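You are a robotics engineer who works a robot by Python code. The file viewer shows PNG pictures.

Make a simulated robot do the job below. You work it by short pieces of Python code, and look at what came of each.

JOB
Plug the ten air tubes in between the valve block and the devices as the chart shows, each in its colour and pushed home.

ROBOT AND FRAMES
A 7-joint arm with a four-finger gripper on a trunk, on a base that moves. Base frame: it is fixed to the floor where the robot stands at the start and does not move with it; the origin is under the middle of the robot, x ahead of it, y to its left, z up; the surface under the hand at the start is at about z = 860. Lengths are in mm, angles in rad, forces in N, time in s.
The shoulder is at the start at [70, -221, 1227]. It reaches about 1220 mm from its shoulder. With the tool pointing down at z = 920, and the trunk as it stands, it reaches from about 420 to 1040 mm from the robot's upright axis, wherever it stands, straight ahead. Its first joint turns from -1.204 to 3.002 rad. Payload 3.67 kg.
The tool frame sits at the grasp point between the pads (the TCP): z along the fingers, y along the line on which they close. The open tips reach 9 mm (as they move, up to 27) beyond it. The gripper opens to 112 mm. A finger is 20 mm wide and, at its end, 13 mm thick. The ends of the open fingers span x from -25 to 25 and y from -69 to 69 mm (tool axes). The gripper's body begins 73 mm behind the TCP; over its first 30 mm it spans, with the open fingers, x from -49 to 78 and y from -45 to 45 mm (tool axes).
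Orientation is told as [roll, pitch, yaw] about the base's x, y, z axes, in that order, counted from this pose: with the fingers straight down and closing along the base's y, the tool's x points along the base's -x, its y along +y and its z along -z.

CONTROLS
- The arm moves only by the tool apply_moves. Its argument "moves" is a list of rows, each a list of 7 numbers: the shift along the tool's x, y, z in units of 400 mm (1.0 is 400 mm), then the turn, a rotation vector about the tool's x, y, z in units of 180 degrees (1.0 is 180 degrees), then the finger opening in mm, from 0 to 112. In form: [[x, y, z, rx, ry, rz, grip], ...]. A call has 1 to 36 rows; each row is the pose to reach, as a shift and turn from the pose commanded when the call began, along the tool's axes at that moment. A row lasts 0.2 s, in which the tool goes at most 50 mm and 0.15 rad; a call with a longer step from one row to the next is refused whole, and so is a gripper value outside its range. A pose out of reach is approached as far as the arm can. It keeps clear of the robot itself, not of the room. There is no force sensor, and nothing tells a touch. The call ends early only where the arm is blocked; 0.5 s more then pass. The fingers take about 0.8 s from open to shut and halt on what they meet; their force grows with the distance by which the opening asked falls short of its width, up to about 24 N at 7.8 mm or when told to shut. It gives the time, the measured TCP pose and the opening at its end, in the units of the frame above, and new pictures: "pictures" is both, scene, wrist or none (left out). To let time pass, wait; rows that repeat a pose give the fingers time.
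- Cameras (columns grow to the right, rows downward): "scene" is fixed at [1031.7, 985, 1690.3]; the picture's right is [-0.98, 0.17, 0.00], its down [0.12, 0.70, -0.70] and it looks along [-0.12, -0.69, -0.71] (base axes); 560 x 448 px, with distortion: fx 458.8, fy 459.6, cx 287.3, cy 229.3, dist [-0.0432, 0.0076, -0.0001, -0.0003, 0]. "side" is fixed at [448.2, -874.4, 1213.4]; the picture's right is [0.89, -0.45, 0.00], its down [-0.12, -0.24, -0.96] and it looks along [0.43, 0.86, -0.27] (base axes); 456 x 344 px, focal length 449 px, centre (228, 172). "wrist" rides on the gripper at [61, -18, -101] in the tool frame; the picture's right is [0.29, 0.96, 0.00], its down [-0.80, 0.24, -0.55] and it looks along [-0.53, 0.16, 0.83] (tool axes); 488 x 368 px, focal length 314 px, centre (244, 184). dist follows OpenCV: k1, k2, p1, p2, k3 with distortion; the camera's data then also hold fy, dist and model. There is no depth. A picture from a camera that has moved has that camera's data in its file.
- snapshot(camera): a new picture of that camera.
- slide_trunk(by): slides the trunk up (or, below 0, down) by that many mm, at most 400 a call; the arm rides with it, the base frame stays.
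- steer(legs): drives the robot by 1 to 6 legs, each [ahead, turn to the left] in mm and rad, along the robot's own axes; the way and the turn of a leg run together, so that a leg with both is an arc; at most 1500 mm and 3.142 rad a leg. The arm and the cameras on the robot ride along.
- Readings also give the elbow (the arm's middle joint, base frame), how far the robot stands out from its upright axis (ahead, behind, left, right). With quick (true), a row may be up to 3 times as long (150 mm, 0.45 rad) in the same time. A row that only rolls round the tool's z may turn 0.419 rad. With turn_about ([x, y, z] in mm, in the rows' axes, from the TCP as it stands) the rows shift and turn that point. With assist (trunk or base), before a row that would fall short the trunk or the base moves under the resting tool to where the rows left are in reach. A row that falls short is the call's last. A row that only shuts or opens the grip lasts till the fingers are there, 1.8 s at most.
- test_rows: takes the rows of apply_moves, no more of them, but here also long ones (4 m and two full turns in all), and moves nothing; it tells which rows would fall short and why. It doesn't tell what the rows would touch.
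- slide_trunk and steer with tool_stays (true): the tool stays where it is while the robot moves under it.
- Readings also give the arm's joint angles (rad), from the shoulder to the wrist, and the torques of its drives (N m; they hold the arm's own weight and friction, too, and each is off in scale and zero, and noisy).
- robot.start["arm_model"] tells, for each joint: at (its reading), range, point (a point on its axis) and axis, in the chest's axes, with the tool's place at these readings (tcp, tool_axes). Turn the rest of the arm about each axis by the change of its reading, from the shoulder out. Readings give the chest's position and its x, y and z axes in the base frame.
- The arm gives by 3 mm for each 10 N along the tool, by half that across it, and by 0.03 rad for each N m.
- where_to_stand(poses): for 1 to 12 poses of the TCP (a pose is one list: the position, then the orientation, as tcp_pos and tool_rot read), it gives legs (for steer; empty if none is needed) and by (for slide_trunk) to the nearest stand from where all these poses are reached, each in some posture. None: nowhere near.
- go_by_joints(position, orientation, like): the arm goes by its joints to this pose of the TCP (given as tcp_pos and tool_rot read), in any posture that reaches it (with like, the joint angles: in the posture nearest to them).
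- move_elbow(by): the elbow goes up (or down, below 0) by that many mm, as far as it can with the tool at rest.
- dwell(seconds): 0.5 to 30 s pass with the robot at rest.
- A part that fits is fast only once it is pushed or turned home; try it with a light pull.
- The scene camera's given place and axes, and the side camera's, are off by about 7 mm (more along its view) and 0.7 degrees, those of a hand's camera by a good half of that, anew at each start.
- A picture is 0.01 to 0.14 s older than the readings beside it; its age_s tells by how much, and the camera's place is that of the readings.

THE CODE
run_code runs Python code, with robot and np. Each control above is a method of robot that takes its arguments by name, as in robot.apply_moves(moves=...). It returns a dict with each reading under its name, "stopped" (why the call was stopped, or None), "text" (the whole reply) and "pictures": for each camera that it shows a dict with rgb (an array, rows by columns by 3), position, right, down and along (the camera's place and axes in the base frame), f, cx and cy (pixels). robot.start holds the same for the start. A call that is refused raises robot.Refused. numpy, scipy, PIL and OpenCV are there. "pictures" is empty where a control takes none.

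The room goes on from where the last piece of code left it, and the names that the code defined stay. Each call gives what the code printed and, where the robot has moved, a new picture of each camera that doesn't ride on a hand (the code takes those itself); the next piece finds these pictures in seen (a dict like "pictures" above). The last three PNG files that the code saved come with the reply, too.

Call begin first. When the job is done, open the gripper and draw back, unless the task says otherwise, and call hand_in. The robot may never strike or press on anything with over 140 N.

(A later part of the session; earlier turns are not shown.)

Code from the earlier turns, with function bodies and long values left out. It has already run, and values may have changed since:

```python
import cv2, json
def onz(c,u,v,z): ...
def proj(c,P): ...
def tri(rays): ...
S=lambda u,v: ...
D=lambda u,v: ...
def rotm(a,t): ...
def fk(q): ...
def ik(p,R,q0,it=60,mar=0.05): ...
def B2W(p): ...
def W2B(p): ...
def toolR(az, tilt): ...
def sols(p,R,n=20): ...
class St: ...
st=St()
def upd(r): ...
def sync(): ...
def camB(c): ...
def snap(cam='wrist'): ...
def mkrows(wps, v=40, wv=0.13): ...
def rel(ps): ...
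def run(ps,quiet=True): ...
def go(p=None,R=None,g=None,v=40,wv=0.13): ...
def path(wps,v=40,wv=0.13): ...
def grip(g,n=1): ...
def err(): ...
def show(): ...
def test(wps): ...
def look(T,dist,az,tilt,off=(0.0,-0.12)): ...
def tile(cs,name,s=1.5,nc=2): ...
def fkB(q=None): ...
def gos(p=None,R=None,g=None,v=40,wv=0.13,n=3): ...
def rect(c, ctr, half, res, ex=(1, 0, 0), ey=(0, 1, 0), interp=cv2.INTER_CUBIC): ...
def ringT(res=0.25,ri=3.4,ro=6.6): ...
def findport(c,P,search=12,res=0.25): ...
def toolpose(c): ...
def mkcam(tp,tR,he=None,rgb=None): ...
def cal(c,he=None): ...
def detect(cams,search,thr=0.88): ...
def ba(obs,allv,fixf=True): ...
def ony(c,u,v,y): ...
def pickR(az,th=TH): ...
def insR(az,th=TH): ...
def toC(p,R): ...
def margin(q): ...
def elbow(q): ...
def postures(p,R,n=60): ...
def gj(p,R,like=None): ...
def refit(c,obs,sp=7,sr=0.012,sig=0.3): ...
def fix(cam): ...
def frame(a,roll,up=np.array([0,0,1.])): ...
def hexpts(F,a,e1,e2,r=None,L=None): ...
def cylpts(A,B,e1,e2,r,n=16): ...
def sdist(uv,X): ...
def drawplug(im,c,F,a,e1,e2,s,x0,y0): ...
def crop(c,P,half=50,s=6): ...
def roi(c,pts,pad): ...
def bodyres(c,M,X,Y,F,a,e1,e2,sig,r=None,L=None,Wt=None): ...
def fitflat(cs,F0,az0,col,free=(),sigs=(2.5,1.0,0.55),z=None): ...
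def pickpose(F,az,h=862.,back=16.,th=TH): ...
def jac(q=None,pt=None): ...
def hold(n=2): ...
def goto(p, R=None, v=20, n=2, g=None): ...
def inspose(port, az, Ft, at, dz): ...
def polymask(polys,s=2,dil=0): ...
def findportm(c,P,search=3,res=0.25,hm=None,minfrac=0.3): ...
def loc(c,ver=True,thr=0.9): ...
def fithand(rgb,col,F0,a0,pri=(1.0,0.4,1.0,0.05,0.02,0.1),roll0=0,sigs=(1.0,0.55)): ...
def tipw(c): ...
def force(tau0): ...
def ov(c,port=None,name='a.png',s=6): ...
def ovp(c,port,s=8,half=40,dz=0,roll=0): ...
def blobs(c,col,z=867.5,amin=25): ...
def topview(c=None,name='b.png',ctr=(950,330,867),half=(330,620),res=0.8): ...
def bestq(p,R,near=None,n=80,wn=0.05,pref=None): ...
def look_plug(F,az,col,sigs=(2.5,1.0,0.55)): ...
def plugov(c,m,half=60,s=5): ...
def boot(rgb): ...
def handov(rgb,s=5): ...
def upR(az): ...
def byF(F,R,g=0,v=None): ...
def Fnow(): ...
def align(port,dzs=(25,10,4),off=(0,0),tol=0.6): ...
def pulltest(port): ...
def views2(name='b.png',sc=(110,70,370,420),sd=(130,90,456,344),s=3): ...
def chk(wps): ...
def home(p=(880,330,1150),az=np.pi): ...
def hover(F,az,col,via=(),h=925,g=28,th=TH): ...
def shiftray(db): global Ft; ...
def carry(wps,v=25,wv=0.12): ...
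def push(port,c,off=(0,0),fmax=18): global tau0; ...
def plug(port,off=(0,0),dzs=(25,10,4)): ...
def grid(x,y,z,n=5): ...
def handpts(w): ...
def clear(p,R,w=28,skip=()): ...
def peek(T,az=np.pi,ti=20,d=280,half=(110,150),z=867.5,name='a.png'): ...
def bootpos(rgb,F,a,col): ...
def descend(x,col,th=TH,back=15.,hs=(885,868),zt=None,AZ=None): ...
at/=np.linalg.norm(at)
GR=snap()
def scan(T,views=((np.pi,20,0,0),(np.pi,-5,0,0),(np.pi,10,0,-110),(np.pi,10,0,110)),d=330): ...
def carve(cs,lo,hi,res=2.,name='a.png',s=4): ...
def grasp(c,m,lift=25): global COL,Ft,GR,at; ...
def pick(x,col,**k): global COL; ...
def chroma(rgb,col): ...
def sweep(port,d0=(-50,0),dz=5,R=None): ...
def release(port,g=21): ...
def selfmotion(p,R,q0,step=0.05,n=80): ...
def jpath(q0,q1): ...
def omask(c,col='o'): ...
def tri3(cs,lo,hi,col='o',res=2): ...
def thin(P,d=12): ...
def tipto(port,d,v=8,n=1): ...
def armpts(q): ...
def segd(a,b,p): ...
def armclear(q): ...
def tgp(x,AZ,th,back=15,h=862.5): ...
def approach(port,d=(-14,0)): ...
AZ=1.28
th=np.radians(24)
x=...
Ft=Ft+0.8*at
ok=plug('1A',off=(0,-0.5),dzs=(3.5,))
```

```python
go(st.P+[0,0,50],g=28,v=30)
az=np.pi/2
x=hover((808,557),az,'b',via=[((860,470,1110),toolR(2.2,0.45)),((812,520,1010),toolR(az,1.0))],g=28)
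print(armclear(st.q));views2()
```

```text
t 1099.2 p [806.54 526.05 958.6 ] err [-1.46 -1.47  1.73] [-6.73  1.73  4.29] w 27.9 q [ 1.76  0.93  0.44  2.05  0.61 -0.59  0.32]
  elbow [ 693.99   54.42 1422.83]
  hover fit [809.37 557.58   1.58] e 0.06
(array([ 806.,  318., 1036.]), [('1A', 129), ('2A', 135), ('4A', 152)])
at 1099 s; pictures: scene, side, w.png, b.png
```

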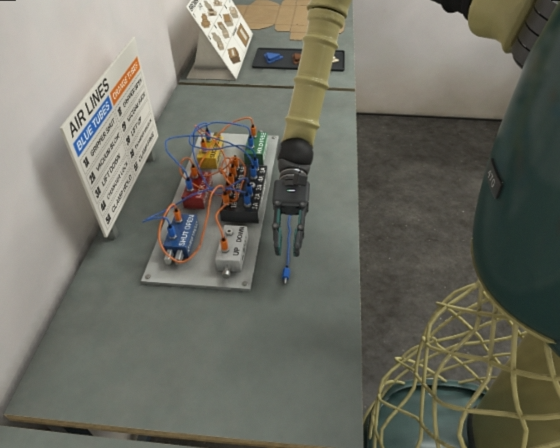

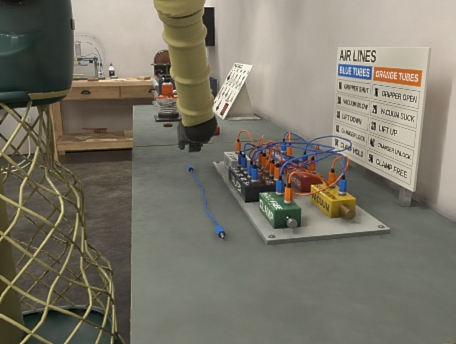

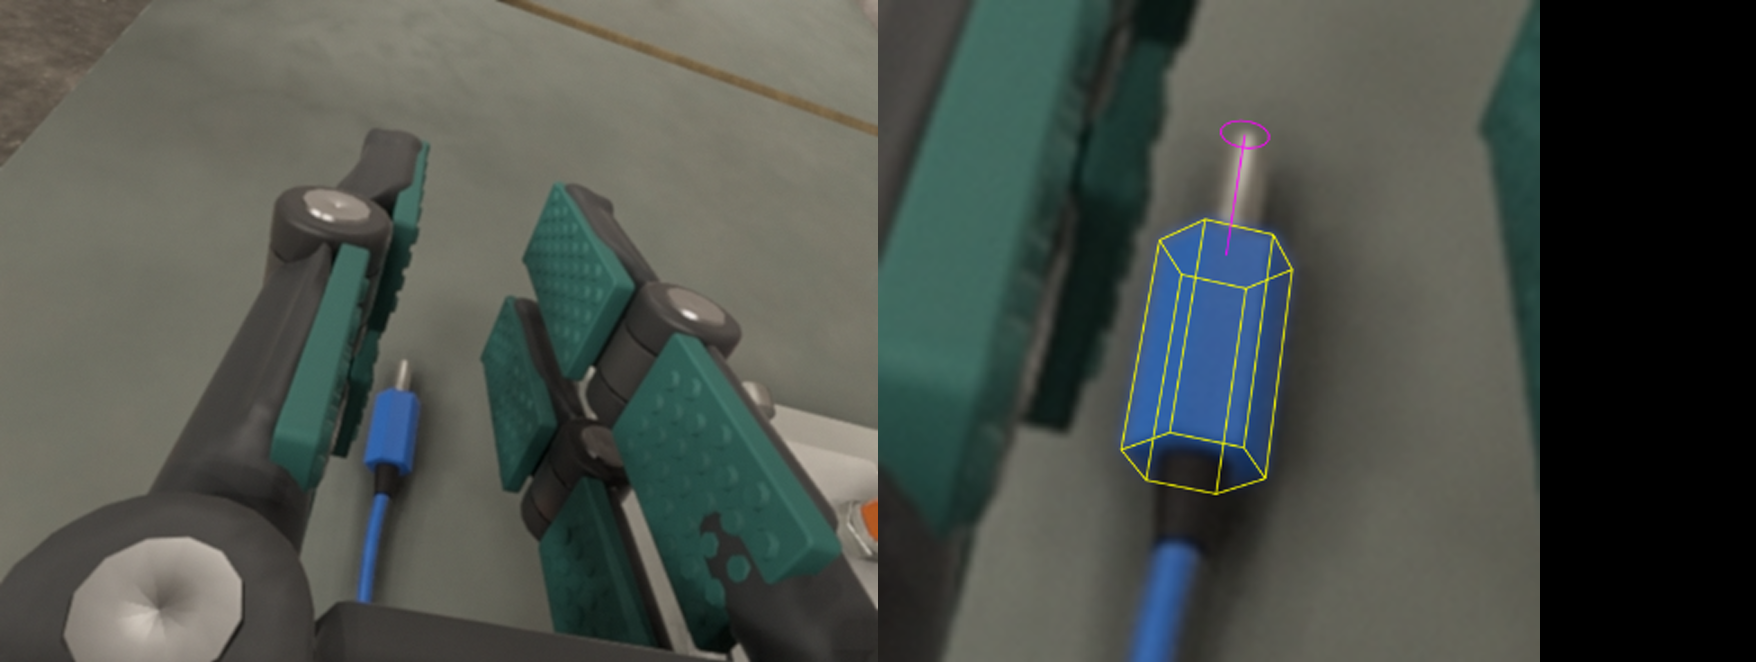

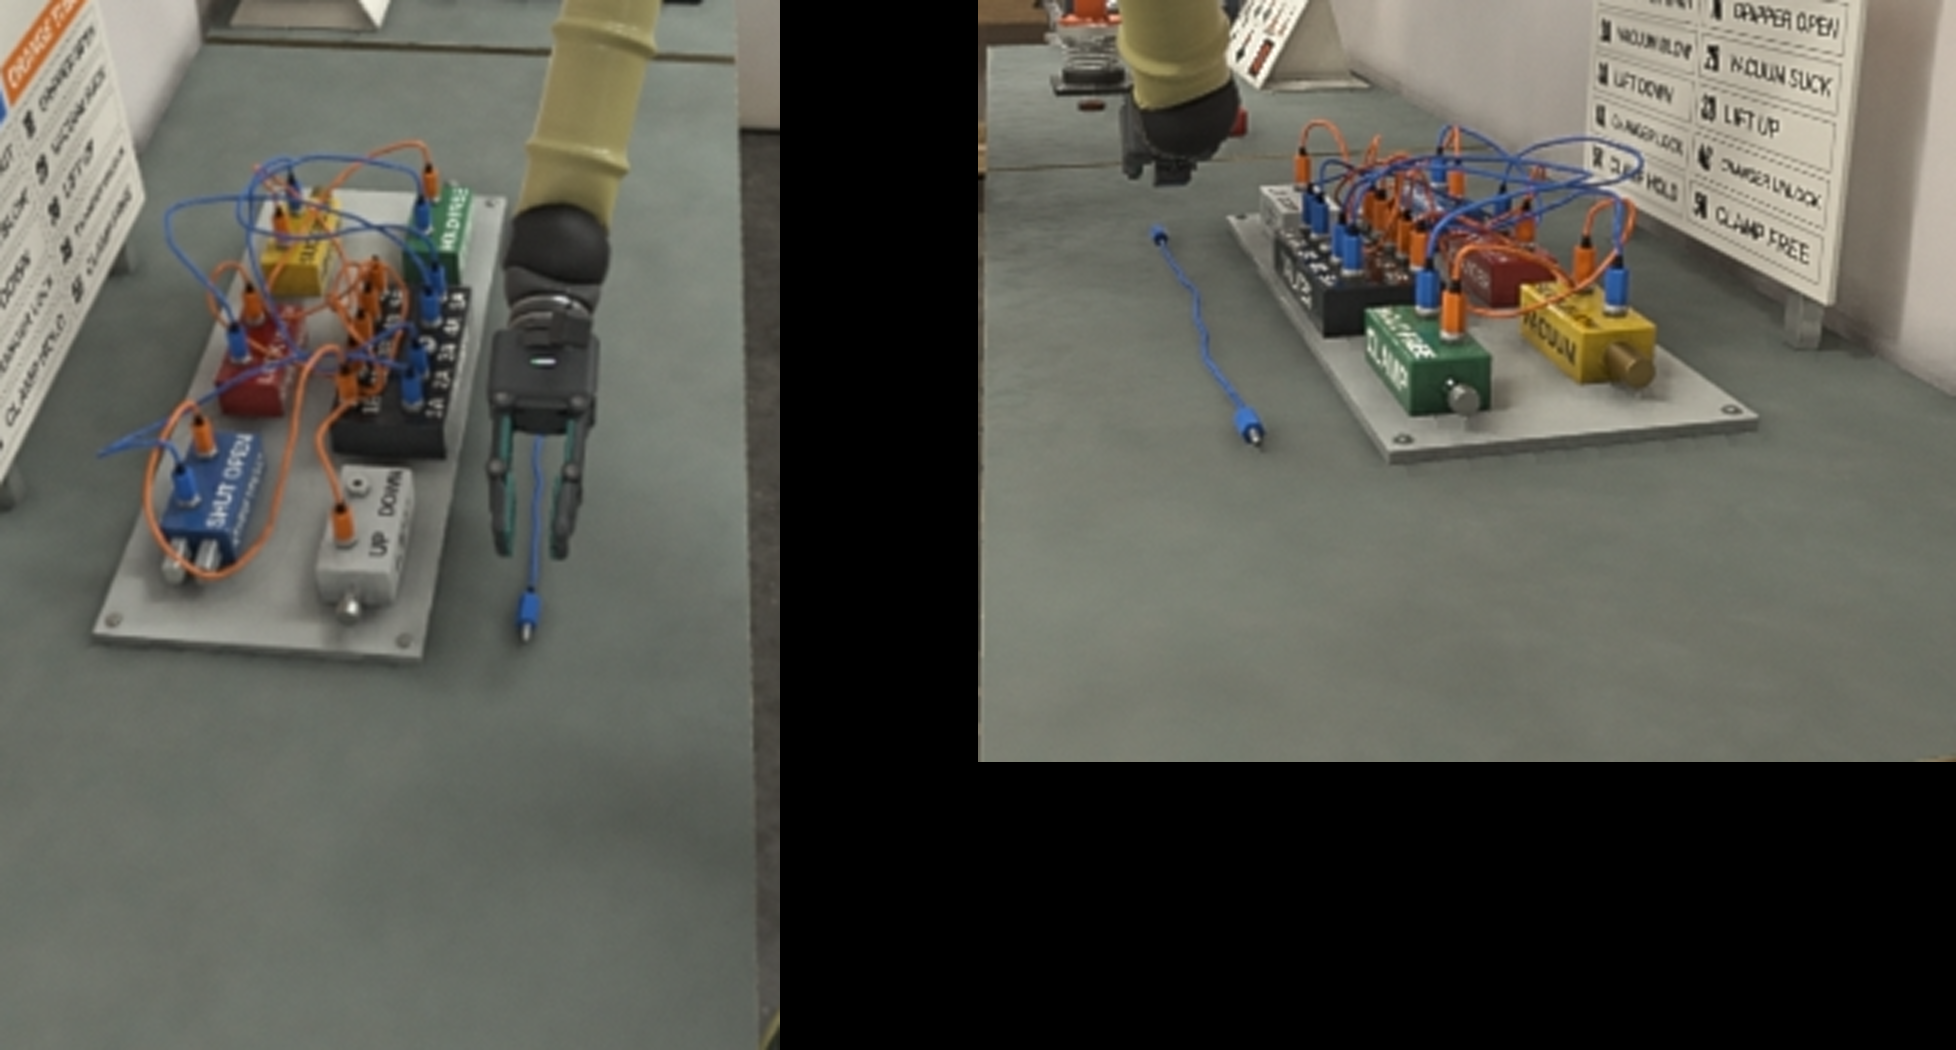

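```python
ok=pick(x,'b');print(ok)
if ok:
    wps=[byF((790,555,960),toolR(1.65,1.1)),byF((680,560,980),toolR(1.9,1.1)),byF((665,700,980),toolR(1.85,1.1))]
    print(carry(wps,v=20))
```

```text
clearance [('plate', 31.9), ('valve', 37.4), ('lift', 55.8)]
  h 885 [808.71 557.88   1.57] e 0.08 in tool [-35.74  -1.64  42.61]
  h 868 [810.27 557.82   1.57] e 0.08 in tool [-20.59  -0.35  38.34]
  low K 862.4/862.4 [808.69 558.     1.56] e 0.06 in tool [-14.95   0.63  37.51] dt [-0.09  0.02]
  Ft [-14.95   0.    37.51] [0.34 0.01 0.94] width 16.1 boot before/after [25.6 36. ] [25.3 35. ]
True
t 1108.9 p [ 671.44  674.07 1009.4 ] err [-0.9  -0.31 -0.93] [ 1.67  1.42 -0.82] w 16.1 q [ 1.73  0.75  0.59  2.35  0.59 -0.22  0.32]
  elbow [ 764.46  123.19 1426.55]
  loc  corr [0. 0. 0.] res 0.00
True
at 1109 s; pictures: scene, side, a.png, w.png, b.png
```

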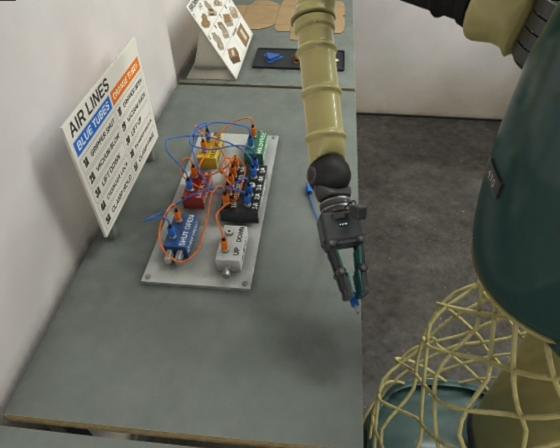

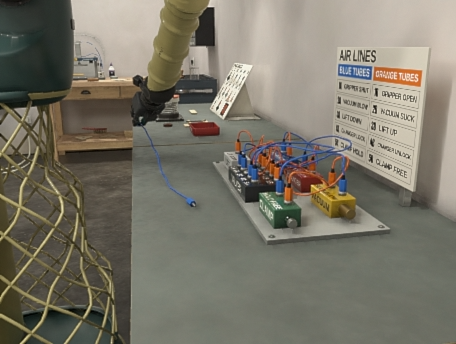

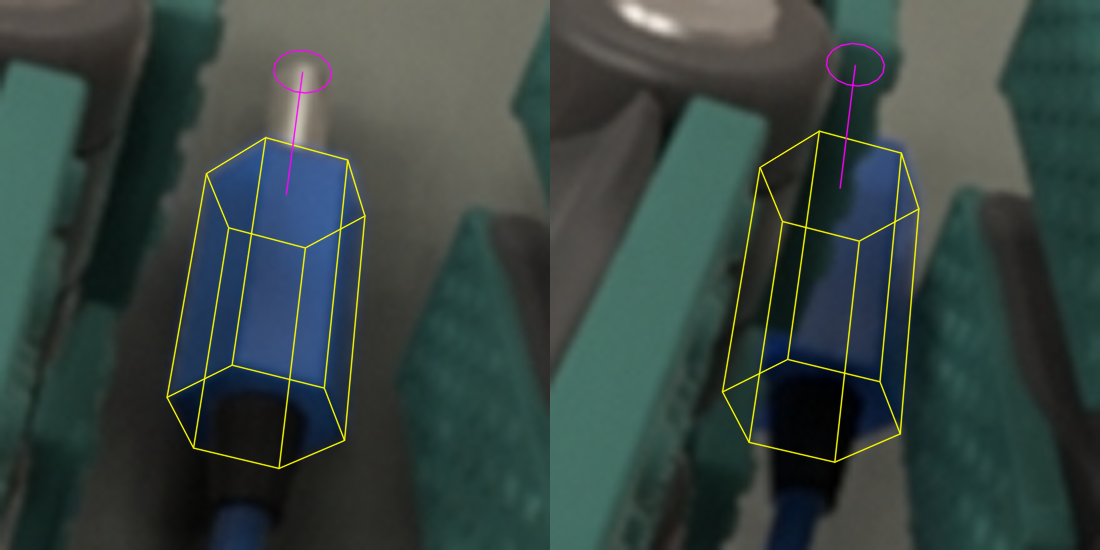

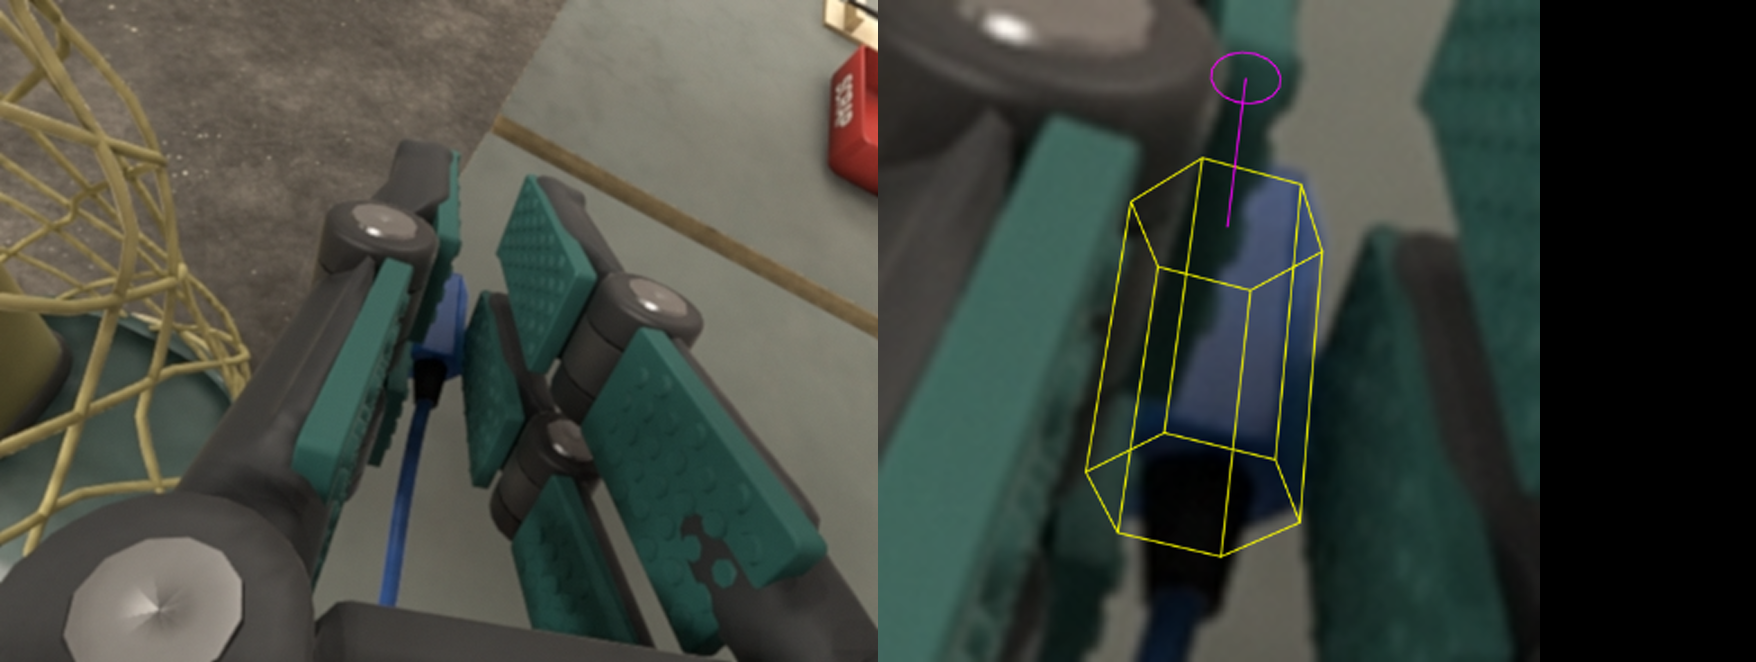

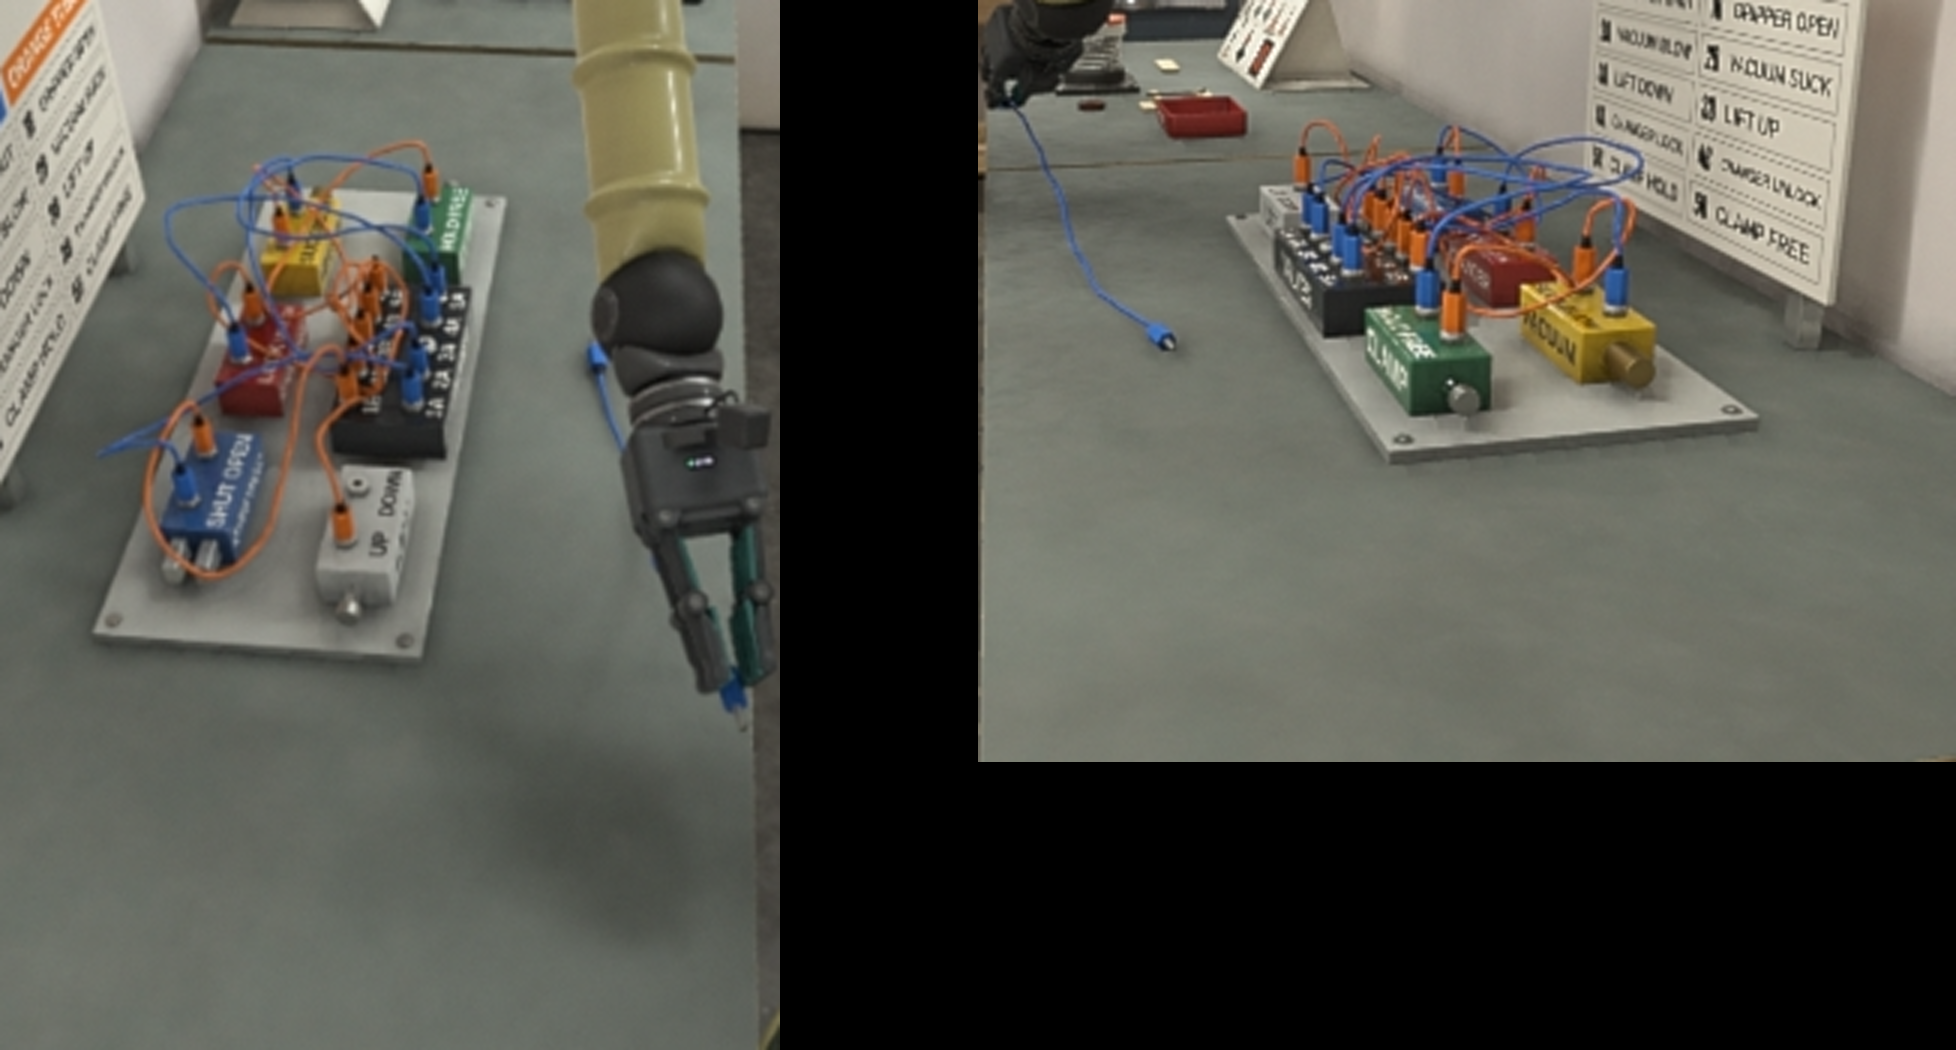

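```python
Ft=Ft+0.9*at
R=upR(2.55)
wps=[byF((650,725,980),toolR(1.85,1.1)),byF((770,620,1070),toolR(1.9,0.55)),byF((885,520,1090),upR(2.3)),byF((945,470,1030),R)]
print(carry(wps,v=20))
x6,m,e=fitflat([fix('scene'),fix('side')],(750,255),-2.0,'b',sigs=(6,3,1.5,0.6));print(x6[:3],e)
```

```text
TEST: would fall short: row 6 (row 6: the arm would meet the robot's body; short by 6.0 mm and 0.052 rad; another posture of the arm reaches the last pose; with assist the robot looks for a place from which the rows are in reach)
False
[775.57 235.07  -1.42] 0.16116991355406626
at 1109 s; pictures: scene, side
```

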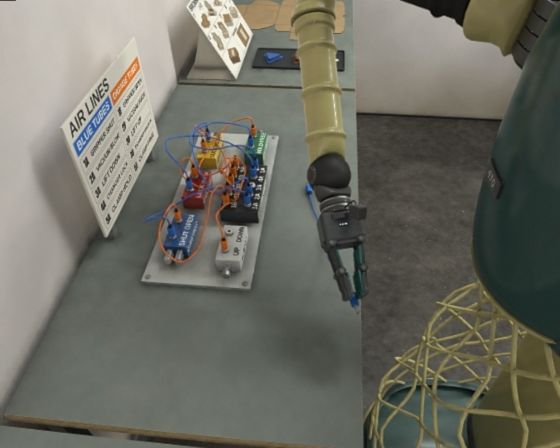

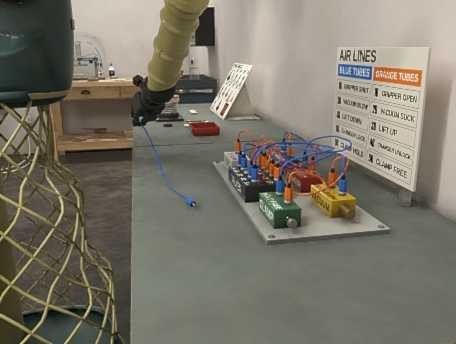

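```python
wps=[byF((650,720,980),toolR(1.85,1.1)),byF((775,610,1060),toolR(1.95,0.7)),byF((900,490,1080),toolR(2.35,0.15)),byF((945,470,1030),R)]
print(carry(wps,v=20))
x6,m,e=fitflat([fix('scene'),fix('side')],(760,255),-1.9,'b',sigs=(6,3,1.5,0.6));print(x6[:3],e)
```

```text
t 1114.8 p [ 923.26  484.76 1060.5 ] err [ 0.42 -0.13 -0.69] [-3.82 -0.62  0.38] w 16.1 q [ 2.38 -0.28 -0.02  2.22  0.26  0.1   0.55]
  elbow [ 738.98  607.28 1728.92]
  loc DOWN(-0.0,-0.9|1.0) 3A(-0.1,-0.6|1.0) corr [-0.1   0.99  0.3 ] res 0.06
True
[747.44 248.45  -2.63] 0.11546272225404969
at 1115 s; pictures: scene, side, w.png, b.png
```

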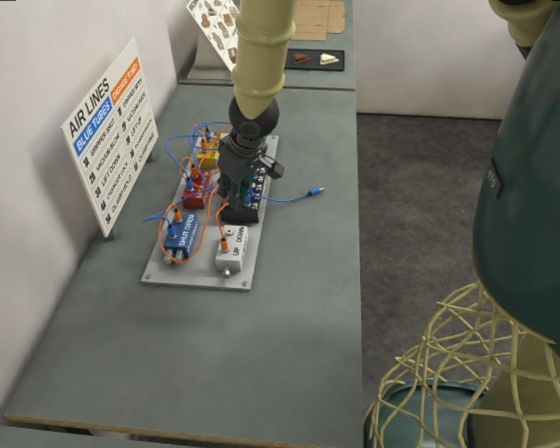

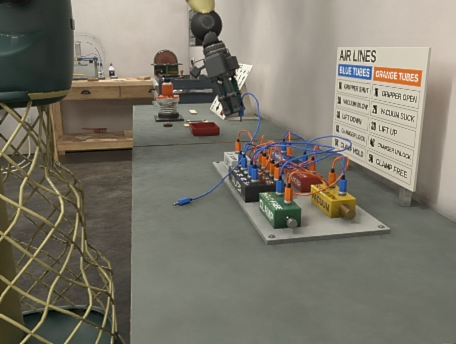

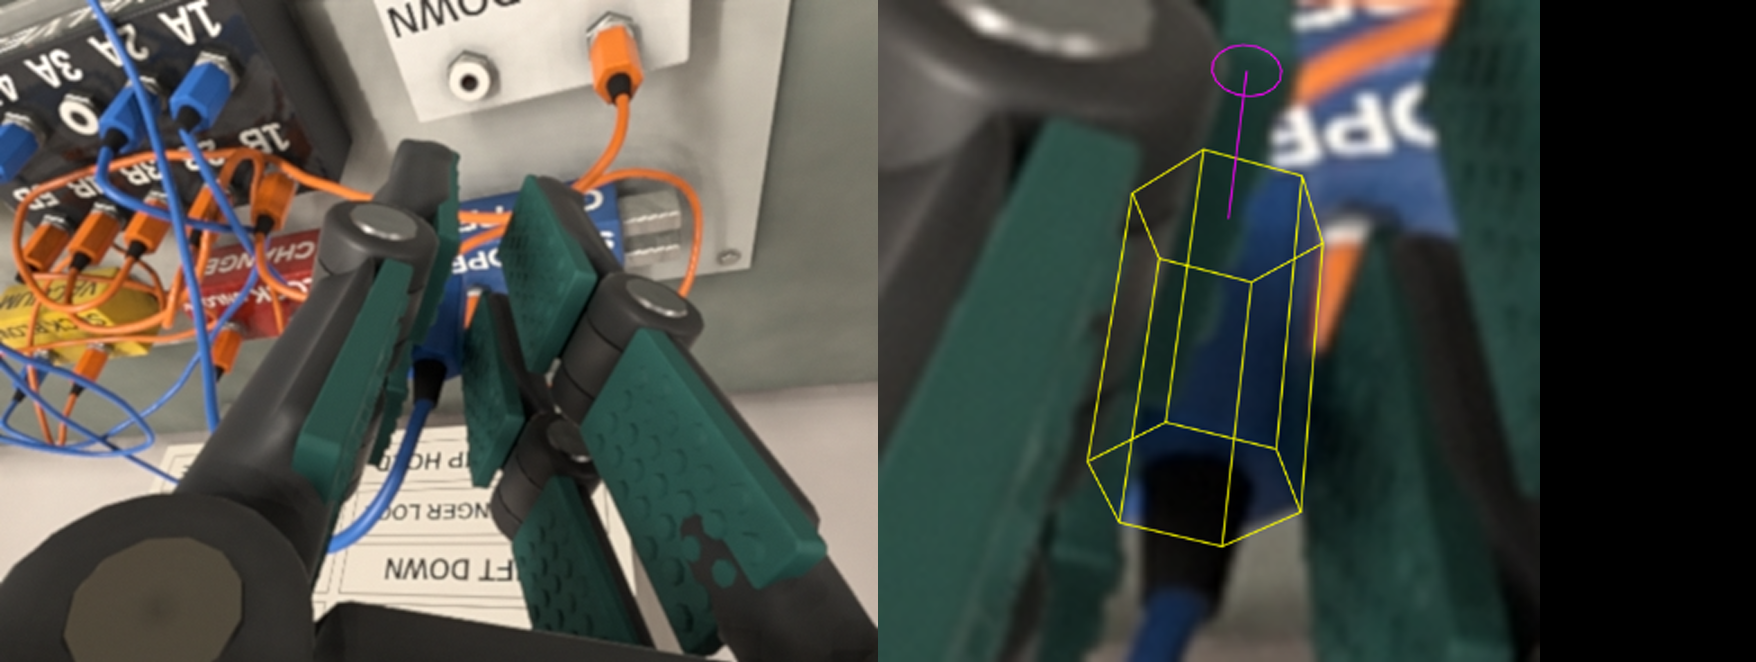

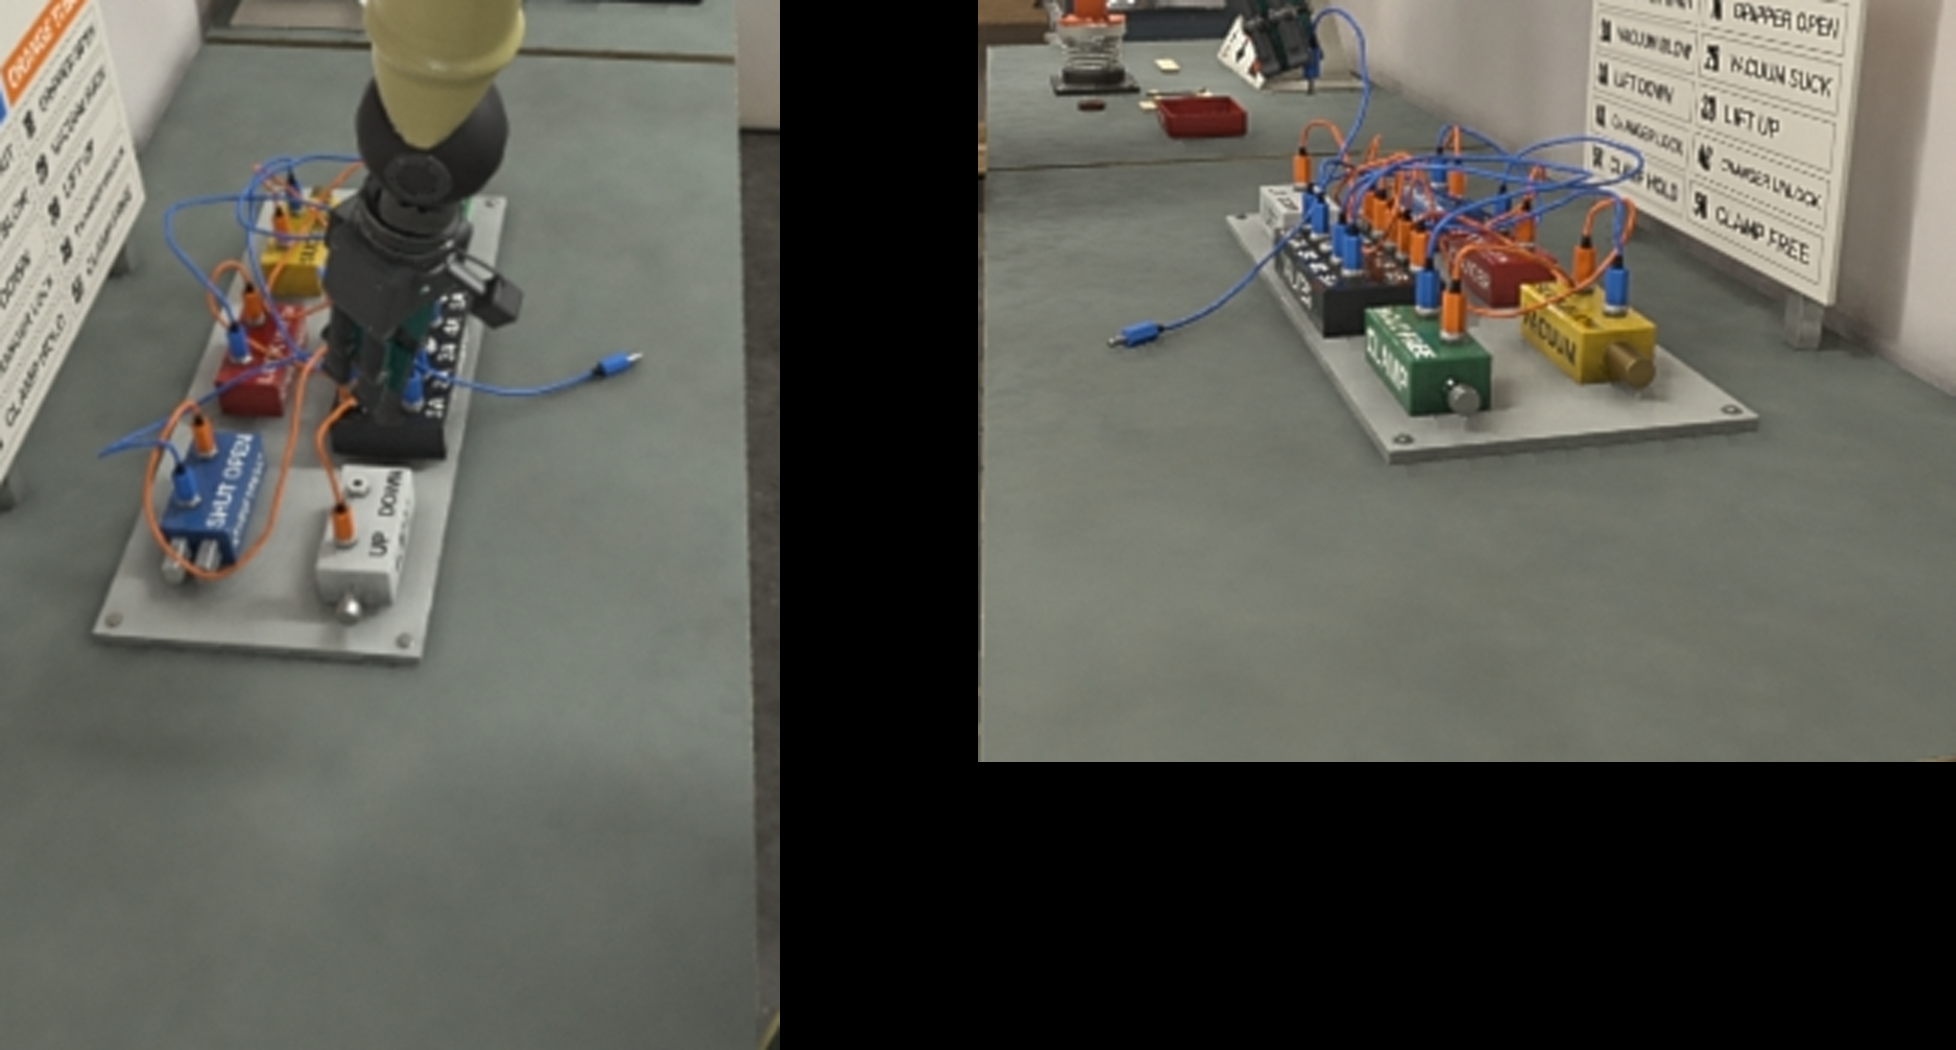

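```python
print([j['range'] for j in robot.start['arm_model']['joints']] if 'joints' in robot.start['arm_model'] else robot.start['arm_model'])
for a in(0.6,0.3,0.0,-0.4):
    Ra=upR(a);wps=[byF((935,470,1060),upR(1.9)),byF((935,470,1060),upR(1.2)),byF((935,470,1050),Ra),byF((949.5,470,918.2),Ra)]
    p=wps[-1][0];q=bestq(p,Ra,near=st.q,n=40)
    print(a,chk(wps),clear(p,Ra,21,skip=('DOWN','lift')),q.round(2),margin(q).min().round(2),elbow(q).round())
```

```text
{'at': [2.78171, 0.03822, -0.09407, 1.90573, -0.00349, -0.87389, -0.09913], 'range': [[-1.15192, 2.96706], [-0.40143, 2.56563], [-2.56563, 2.56563], [0.03491, 2.51327], [-2.86234, 2.86234], [-2.00713, 2.00713], [-3.00197, 3.00197]], 'point': [[69.8, -135.8, 0.1], [69.8, -221.1, 0.2], [124.7, -227.0, 146.1], [286.8, -244.2, 473.6], [427.4, -258.4, 403.1], [676.5, -283.3, 193.7], [676.5, -283.4, 138.7]], 'axis': [[0.0, -1.0, 0.0003], [0.936, -0.0001, -0.3521], [0.3518, -0.0379, 0.9353], [0.1014, 0.9948, 0.0022], [0.7632, -0.0764, -0.6416], [-0.0991, -0.9951, 0.0006], [0.0003, -0.0006, -1.0]], 'slides': [False, False, False, False, False, False, False], 'tcp': [676.5, -283.5, -27.8], 'tool_axes': [[-1.0, 0.0001, -0.0003], [0.0001, 1.0, -0.0006], [0.0003, -0.0006, -1.0]]}
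0.6 True [('UP', 9.9), ('grp', 43.5), ('liftrod', 46.5)] [2.02 0.11 0.23 1.72 2.49 0.74 0.03] 0.38 [ 849.  416. 1589.]
0.3 True [('UP', 18.0), ('grp', 44.0), ('plate', 47.9)] [2.01 0.19 0.26 1.69 2.54 0.78 0.23] 0.32 [ 848.  376. 1579.]
0.0 True [('UP', 22.5), ('plate', 47.9), ('SHUT', 48.3)] [1.93 0.43 0.48 1.68 2.3  0.9  0.63] 0.56 [ 830.  262. 1532.]
-0.4 True [('UP', 22.4), ('valve', 41.4), ('grp', 43.4)] [1.97 0.43 0.38 1.7  2.5  0.77 0.82] 0.36 [ 822.  257. 1549.]
at 1115 s; pictures: scene, side
```

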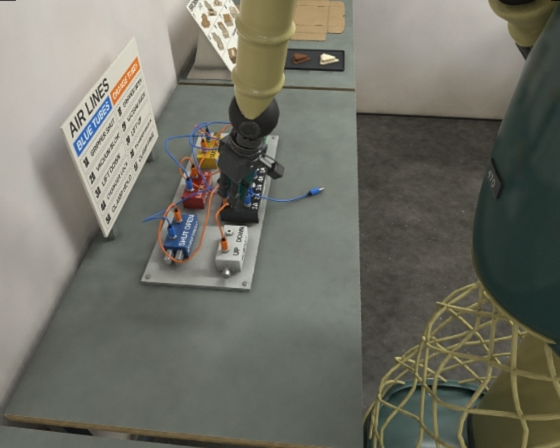

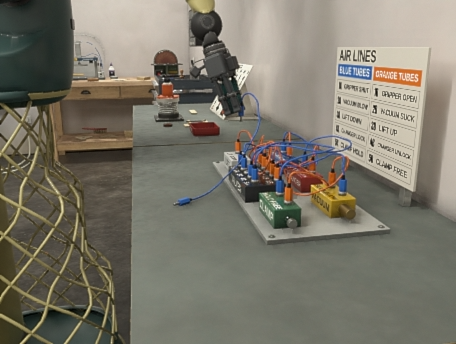

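```python
R=upR(0.2)
wps=[byF((925,475,1070),upR(1.9)),byF((915,480,1070),upR(1.1)),byF((925,478,1060),R),byF((935,472,1025),R)]
print(carry(wps,v=15))
x6,m,e=fitflat([fix('scene'),fix('side')],(755,250),-2.2,'b',sigs=(6,3,1.5,0.6));print(x6[:3],e)
```

```text
t 1124.5 p [ 960.98  477.24 1055.4 ] err [-0.19 -0.06 -0.79] [-2.1  -3.85  5.21] w 16.1 q [2.11 0.45 0.5  1.81 2.27 1.02 0.52]
  elbow [ 795.91  254.58 1609.57]
  loc DOWN(-0.2,-0.4|0.8) 3A(0.1,-0.3|0.9) corr [ 0.04  0.29 -0.06] res 0.19
True
[748.78 245.76  -1.87] 0.1182179555346508
at 1125 s; pictures: scene, side, w.png, b.png
```

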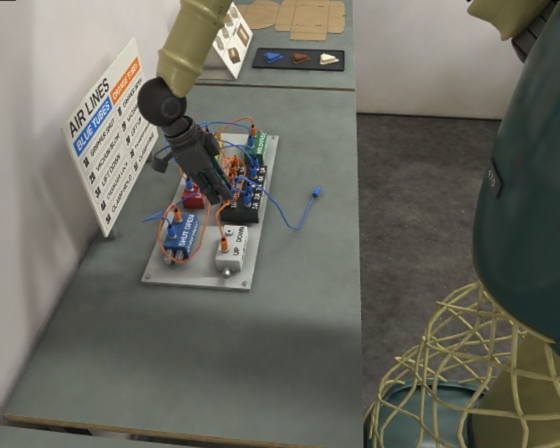

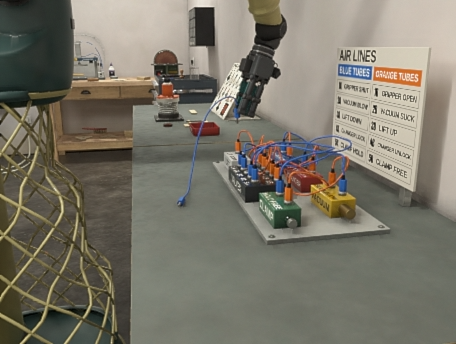

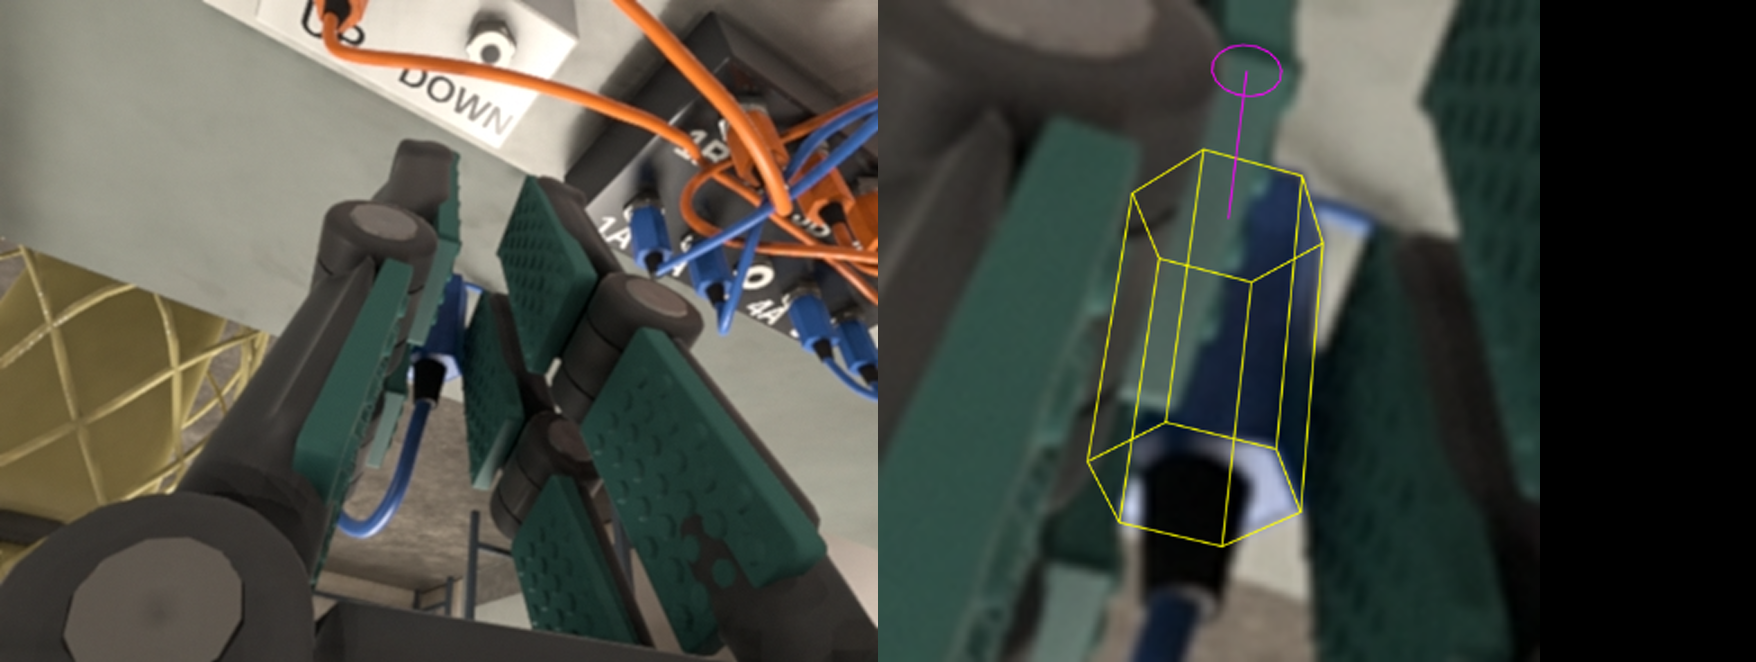

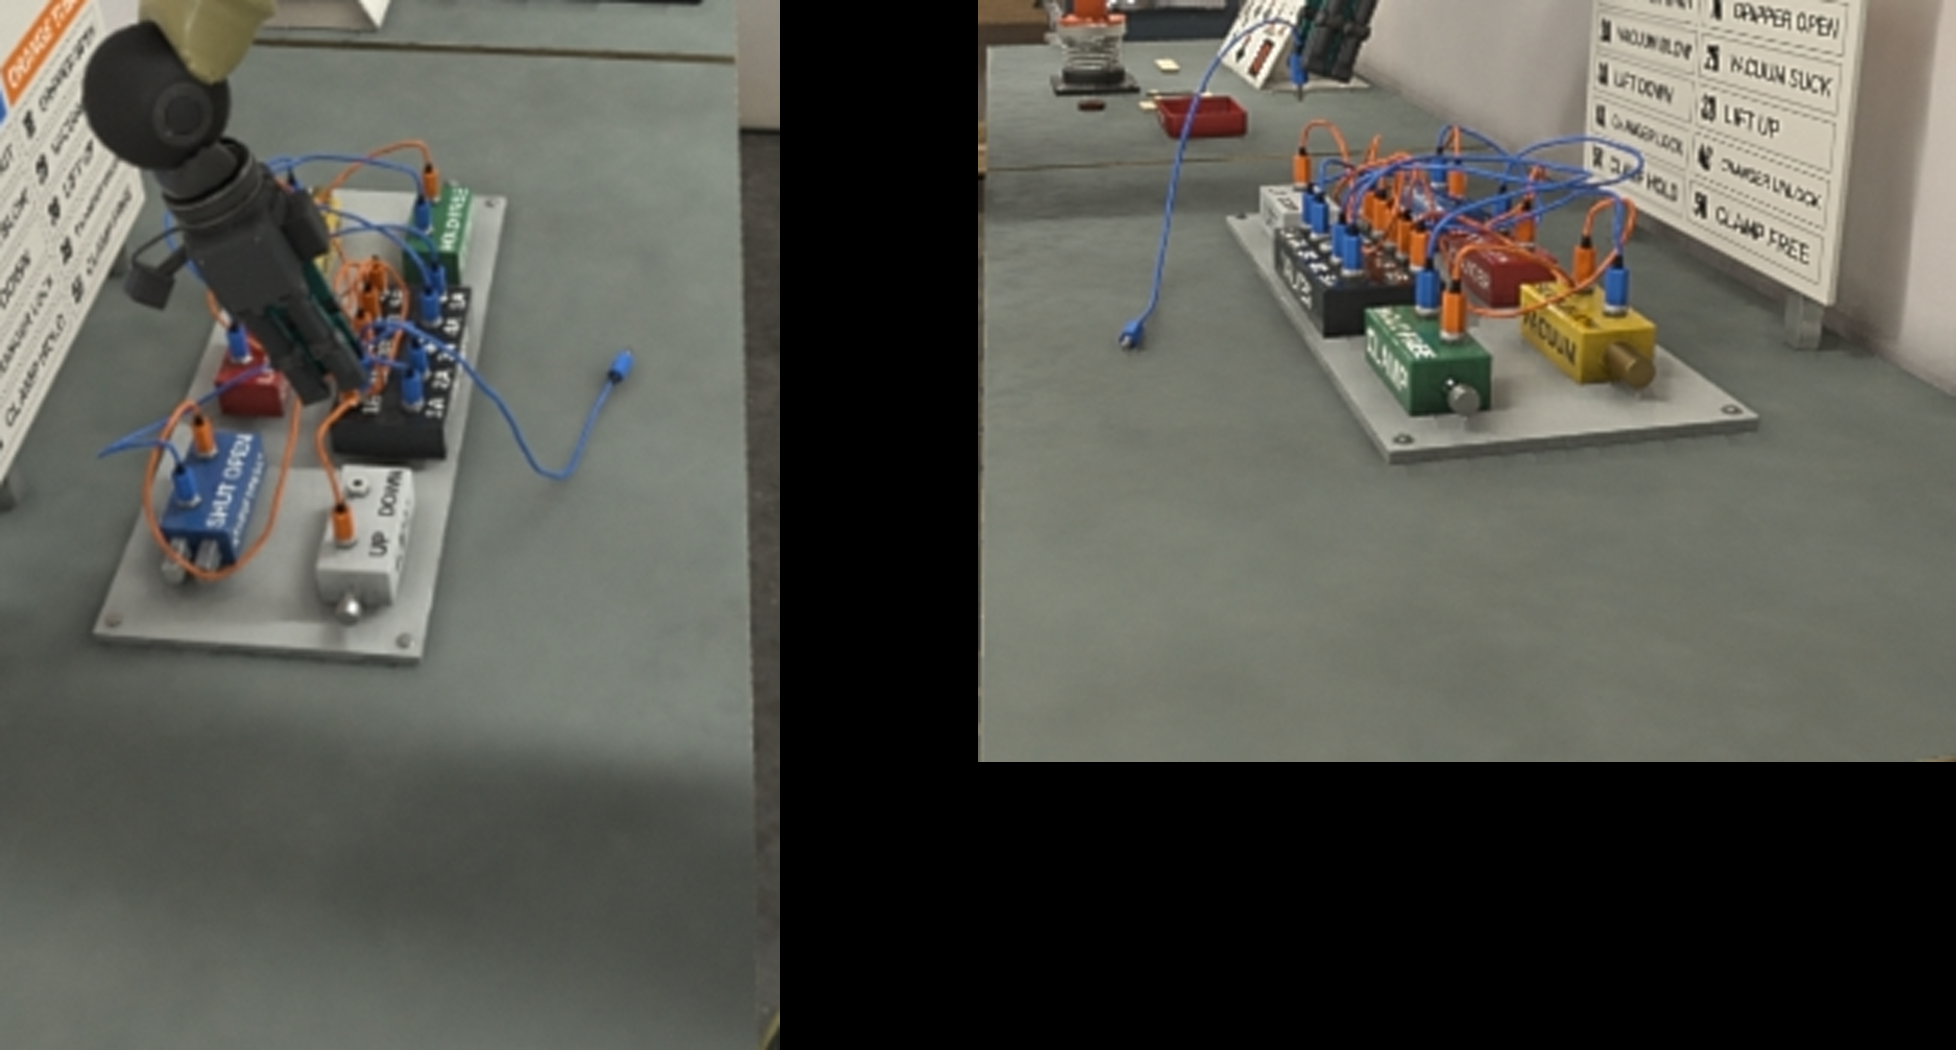

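```python
GR['w']=st.w
tipto('DOWN',(-40,-3,70),12);c0=tipto('DOWN',(-40,-3,25),10);c1=tipto('DOWN',(-36,-2,6),8);c2=tipto('DOWN',(-16,0,5),6);c3=tipto('DOWN',(0,0,4),4)
print('boot',bootpos(c3['rgb'],Ft,at,COL),GR['boot'])
tile([c1,c2,c3,cv2.resize(ov(c3,'DOWN',None,4),(368,368))],'w.png',1.5,2);views2()
```

```text
boot [31.7 36.7] [25.3 35. ]
at 1131 s; pictures: scene, side, w.png, b.png
```

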